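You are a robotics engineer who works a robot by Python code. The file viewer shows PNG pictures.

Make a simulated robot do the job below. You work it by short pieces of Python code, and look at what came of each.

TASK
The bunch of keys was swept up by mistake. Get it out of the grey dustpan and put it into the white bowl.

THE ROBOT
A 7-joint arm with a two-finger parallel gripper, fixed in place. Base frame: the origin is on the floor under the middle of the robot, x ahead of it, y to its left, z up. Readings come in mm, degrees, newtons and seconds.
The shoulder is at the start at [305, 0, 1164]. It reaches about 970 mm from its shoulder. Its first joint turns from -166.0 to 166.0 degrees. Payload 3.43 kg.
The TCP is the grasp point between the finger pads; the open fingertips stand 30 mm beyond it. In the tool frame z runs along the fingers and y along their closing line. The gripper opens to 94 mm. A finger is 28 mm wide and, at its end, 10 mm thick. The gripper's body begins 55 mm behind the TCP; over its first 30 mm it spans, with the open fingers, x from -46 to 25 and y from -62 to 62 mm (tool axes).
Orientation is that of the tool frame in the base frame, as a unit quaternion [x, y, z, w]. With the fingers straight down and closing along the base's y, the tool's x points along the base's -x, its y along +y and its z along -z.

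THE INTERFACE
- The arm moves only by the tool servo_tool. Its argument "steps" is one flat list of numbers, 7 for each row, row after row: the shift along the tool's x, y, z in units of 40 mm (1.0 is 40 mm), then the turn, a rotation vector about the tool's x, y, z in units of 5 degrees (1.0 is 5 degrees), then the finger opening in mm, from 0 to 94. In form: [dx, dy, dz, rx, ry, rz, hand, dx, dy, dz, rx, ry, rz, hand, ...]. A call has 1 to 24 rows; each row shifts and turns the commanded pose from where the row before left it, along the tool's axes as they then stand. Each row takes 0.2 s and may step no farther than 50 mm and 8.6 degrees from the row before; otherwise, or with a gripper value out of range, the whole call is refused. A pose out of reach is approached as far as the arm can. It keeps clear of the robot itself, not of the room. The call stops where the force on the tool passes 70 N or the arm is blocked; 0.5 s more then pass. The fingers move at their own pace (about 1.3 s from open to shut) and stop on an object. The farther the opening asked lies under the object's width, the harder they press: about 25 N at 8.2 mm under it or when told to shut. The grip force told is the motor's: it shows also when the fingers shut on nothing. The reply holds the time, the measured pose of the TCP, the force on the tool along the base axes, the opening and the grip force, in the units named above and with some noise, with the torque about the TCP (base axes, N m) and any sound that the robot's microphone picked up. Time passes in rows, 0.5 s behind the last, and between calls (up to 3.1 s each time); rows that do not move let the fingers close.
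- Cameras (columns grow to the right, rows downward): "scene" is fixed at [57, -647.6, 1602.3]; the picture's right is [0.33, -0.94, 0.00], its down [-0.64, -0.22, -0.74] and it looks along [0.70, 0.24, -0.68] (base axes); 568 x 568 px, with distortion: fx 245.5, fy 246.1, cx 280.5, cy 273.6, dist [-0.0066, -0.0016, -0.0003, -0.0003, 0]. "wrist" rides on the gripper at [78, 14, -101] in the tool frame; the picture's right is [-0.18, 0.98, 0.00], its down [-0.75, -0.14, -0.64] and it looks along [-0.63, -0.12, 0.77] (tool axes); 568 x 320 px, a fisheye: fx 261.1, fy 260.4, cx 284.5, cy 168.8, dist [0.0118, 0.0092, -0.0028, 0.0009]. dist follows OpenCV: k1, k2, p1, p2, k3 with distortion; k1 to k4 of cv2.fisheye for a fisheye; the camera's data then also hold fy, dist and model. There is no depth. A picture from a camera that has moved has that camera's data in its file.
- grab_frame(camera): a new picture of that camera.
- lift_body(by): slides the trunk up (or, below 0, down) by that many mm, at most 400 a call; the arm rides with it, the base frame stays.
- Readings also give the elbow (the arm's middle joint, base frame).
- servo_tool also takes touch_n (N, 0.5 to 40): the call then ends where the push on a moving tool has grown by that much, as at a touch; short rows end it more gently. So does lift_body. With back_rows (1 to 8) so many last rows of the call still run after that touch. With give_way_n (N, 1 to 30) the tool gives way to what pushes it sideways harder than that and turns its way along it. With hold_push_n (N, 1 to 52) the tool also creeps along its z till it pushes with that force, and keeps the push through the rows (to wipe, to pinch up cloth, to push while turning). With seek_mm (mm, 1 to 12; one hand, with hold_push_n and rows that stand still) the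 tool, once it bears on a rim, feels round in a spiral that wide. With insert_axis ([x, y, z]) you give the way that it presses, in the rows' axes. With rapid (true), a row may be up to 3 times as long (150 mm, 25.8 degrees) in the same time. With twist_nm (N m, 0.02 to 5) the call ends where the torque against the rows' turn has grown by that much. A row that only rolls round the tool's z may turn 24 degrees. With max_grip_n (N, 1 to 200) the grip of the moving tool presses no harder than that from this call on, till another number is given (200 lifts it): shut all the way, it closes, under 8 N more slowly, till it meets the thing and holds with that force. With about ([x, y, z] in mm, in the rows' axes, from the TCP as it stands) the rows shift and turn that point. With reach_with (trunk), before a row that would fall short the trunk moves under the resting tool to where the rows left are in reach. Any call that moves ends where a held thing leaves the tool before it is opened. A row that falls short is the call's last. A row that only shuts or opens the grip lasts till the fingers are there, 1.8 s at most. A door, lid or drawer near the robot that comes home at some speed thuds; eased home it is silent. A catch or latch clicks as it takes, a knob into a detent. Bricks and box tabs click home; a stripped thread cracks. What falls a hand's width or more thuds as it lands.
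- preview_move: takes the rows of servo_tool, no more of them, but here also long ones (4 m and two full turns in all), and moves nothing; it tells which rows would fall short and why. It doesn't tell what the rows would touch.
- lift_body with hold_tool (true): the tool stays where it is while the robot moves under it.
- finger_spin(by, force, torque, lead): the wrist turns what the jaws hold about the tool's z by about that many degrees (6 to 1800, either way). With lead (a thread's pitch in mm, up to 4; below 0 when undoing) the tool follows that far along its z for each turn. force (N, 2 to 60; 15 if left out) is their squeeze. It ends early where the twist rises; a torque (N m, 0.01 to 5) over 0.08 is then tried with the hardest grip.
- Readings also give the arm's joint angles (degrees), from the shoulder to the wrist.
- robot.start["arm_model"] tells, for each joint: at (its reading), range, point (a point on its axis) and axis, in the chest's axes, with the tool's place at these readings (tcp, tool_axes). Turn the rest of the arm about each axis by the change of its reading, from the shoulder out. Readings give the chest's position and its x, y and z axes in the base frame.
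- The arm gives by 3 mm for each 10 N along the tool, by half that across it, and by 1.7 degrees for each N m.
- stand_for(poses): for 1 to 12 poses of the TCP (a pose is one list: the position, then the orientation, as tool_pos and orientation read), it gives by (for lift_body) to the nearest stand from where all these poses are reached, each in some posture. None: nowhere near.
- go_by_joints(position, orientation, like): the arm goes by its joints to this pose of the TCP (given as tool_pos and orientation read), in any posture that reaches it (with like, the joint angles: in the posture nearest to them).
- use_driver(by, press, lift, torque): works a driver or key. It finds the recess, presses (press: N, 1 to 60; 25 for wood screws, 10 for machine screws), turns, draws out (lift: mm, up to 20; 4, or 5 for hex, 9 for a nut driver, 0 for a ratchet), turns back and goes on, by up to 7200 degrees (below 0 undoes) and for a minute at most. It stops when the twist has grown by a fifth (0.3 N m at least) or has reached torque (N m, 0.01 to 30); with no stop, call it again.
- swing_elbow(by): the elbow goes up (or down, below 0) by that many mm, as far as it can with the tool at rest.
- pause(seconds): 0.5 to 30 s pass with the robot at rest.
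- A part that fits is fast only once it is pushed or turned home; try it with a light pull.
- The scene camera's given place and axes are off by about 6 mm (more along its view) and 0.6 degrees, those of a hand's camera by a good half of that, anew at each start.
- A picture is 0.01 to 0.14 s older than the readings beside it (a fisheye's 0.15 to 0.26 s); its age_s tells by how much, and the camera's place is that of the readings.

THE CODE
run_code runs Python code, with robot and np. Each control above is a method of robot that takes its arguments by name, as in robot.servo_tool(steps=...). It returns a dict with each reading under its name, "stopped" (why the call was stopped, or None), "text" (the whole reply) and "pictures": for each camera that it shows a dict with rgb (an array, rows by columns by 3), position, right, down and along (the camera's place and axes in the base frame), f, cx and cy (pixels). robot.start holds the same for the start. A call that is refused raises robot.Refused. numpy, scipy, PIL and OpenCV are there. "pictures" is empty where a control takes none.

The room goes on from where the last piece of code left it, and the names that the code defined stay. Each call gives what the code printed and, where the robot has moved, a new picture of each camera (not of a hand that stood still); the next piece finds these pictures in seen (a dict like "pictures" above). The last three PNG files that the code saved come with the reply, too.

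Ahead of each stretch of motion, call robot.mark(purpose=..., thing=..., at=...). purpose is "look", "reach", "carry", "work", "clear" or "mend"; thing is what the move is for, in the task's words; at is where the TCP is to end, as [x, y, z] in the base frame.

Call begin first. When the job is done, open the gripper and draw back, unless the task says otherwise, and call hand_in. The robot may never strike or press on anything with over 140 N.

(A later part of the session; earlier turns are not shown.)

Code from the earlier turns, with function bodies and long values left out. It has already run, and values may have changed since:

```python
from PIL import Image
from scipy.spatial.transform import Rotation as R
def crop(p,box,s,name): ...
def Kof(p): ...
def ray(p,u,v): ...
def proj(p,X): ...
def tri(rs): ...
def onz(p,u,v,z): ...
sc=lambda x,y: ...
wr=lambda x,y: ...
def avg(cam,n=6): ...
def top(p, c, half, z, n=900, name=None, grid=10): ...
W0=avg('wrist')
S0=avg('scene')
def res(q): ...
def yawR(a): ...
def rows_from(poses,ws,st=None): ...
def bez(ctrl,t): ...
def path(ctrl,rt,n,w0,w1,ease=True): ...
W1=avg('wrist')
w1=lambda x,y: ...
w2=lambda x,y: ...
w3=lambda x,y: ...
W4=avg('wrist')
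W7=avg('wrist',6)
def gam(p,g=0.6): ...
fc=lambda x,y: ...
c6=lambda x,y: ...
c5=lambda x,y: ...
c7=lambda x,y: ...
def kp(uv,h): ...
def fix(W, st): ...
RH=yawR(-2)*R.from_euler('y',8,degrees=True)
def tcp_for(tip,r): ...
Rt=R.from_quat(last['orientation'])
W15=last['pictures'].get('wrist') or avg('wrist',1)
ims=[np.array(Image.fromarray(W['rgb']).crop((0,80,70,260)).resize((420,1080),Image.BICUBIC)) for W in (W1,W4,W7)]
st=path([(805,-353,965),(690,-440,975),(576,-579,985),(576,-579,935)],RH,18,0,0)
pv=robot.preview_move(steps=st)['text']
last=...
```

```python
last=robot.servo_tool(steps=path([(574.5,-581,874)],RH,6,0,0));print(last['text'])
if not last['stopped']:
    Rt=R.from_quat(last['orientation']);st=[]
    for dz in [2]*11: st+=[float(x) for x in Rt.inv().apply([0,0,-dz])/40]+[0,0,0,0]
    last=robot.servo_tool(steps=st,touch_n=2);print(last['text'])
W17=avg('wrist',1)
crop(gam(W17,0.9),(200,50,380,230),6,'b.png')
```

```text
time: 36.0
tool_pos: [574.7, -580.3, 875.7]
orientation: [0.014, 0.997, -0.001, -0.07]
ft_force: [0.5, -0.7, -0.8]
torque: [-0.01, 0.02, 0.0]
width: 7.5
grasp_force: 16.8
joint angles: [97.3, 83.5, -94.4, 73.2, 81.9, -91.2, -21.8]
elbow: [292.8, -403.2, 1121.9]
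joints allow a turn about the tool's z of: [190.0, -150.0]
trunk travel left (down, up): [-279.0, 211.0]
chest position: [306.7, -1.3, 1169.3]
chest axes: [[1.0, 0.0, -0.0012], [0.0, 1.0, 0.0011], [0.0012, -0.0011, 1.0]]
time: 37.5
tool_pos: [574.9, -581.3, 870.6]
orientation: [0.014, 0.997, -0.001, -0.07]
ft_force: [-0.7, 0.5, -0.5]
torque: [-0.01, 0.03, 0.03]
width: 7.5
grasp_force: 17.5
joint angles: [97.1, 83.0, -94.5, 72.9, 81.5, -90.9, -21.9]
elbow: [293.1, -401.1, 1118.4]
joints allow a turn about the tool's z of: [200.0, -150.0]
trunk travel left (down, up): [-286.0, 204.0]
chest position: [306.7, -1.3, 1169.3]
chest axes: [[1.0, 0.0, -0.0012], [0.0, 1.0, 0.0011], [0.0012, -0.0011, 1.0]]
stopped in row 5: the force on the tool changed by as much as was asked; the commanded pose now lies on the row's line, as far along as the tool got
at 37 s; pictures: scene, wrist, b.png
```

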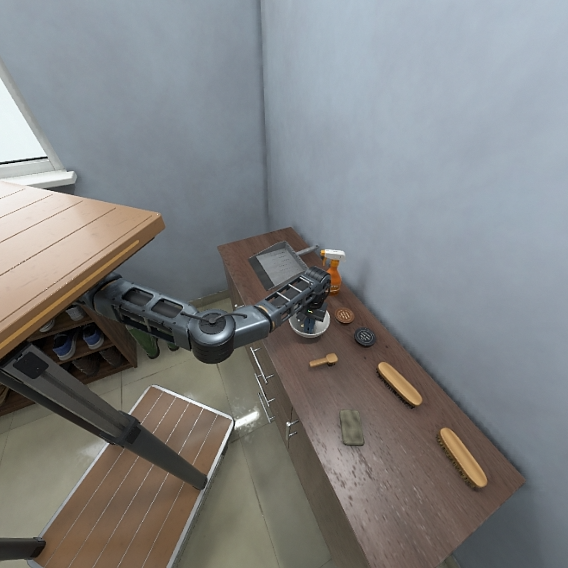

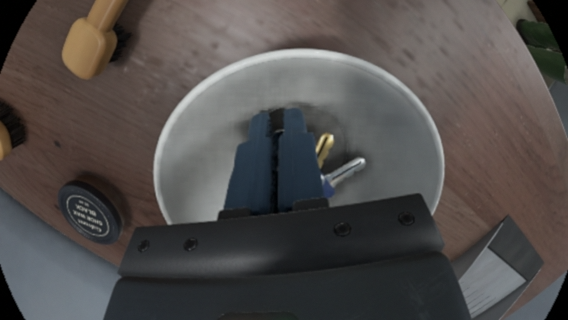

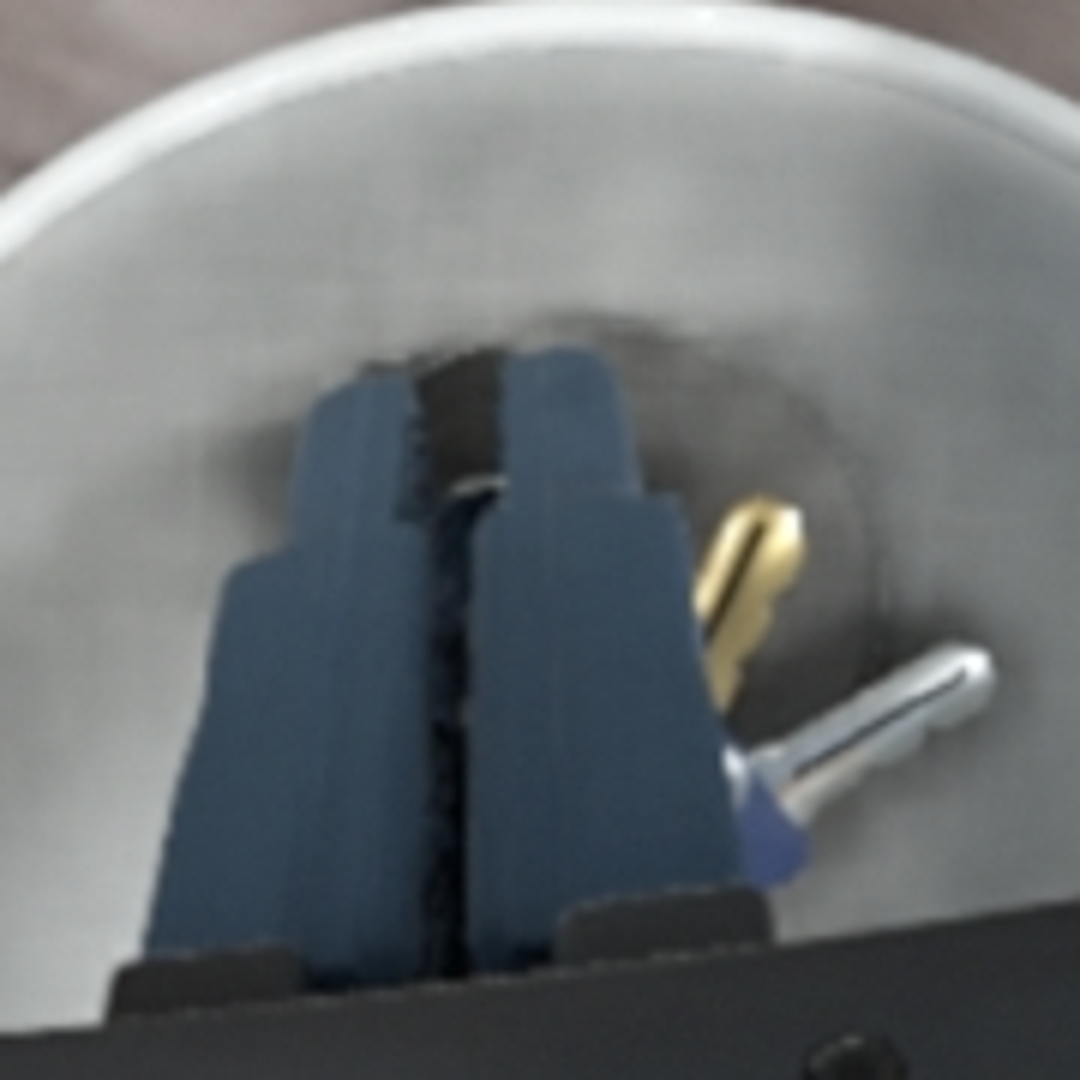

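```python
p=np.array(last['tool_pos'])
robot.mark(purpose="clear",thing="bunch of keys",at=[float(p[0]),float(p[1]),float(p[2]+140)])
Rt=R.from_quat(last['orientation'])
st=[0,0,0,0,0,0,16]*3
for dz,w in [(3,16),(7,16),(12,16),(18,16),(24,30),(26,50),(24,70),(17,94),(9,94)]:
    st+=[float(x) for x in Rt.inv().apply([0,0,dz])/40]+[0,0,0,w]
last=robot.servo_tool(steps=st);print(last['text'])
S2=avg('scene',4);W18=avg('wrist',3)
crop(W18,(190,10,410,190),5,'a.png')
a=Image.fromarray(S0['rgb']).crop((235,225,385,375)).resize((900,900),Image.BICUBIC);b=Image.fromarray(S2['rgb']).crop((235,225,385,375)).resize((900,900),Image.BICUBIC)
Image.fromarray(np.hstack([np.array(a),np.array(b)])).save('b.png')
```

```text
time: 40.7
tool_pos: [575.7, -580.5, 1010.4]
orientation: [0.014, 0.997, 0.0, -0.07]
ft_force: [-0.4, 0.0, 0.2]
torque: [-0.02, 0.0, 0.03]
width: 94.1
grasp_force: 0.0
joint angles: [97.6, 92.4, -86.7, 74.2, 88.4, -101.1, -22.1]
elbow: [290.1, -403.2, 1192.1]
joints allow a turn about the tool's z of: [190.0, -150.0]
trunk travel left (down, up): [-286.0, 204.0]
chest position: [306.7, -1.2, 1169.3]
chest axes: [[1.0, 0.0, -0.0012], [0.0, 1.0, 0.001], [0.0012, -0.001, 1.0]]
at 41 s; pictures: scene, wrist, a.png, b.png
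```

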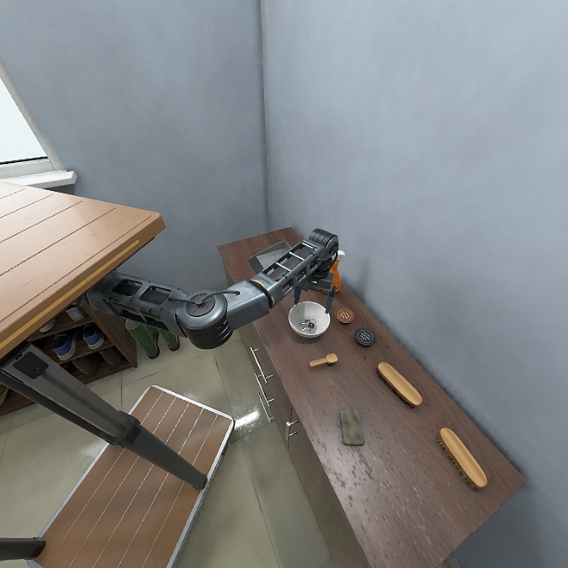

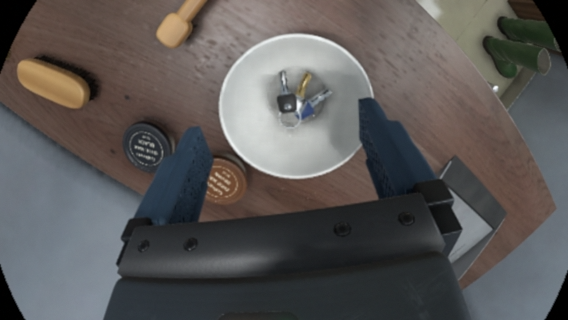

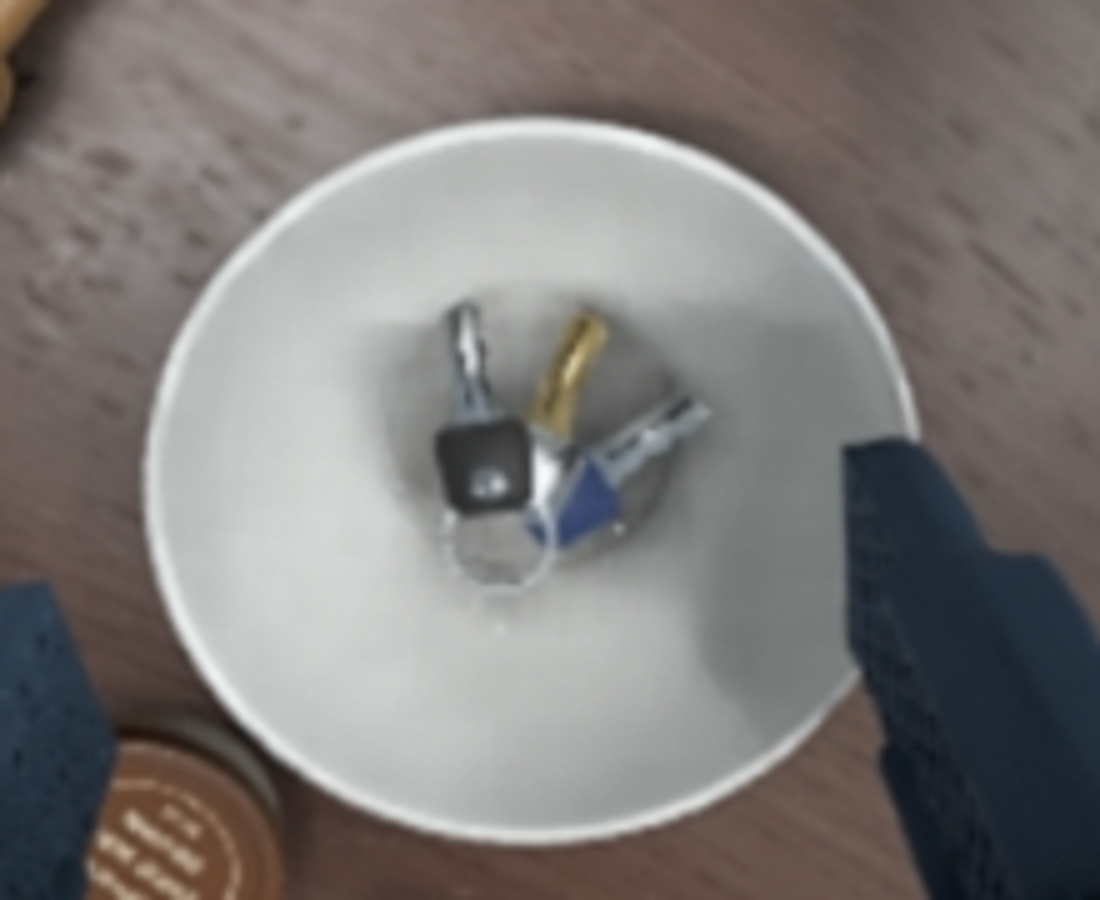

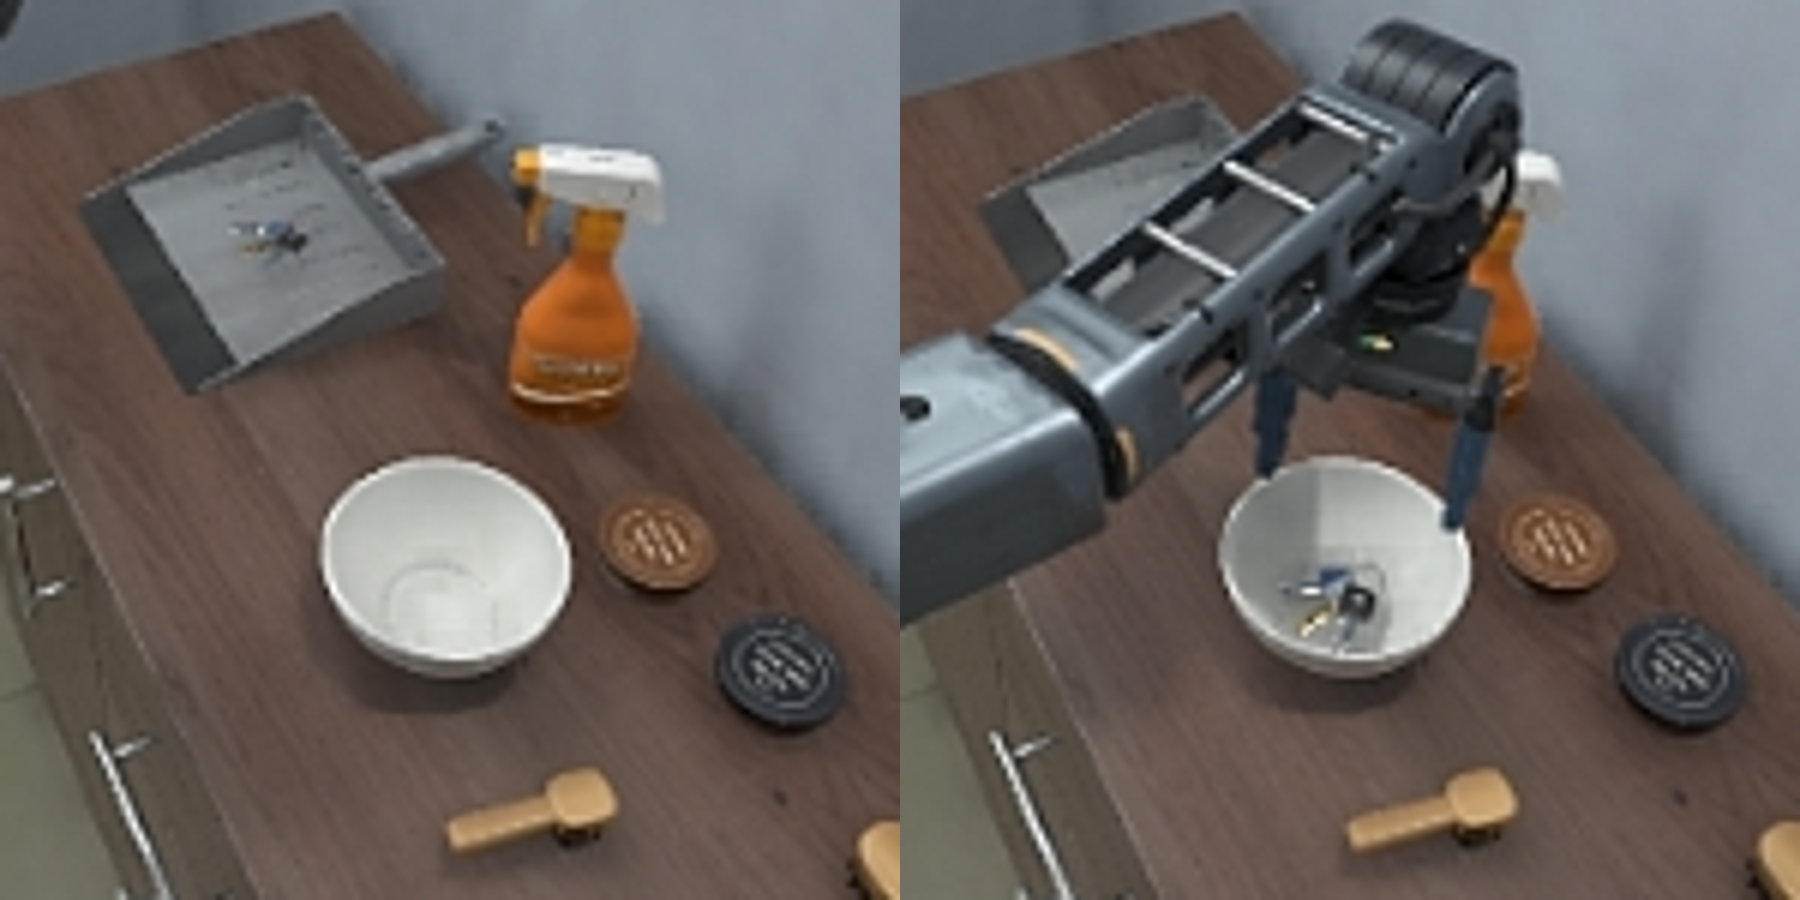

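Request:
hand_in()

```text
Handed in.
```

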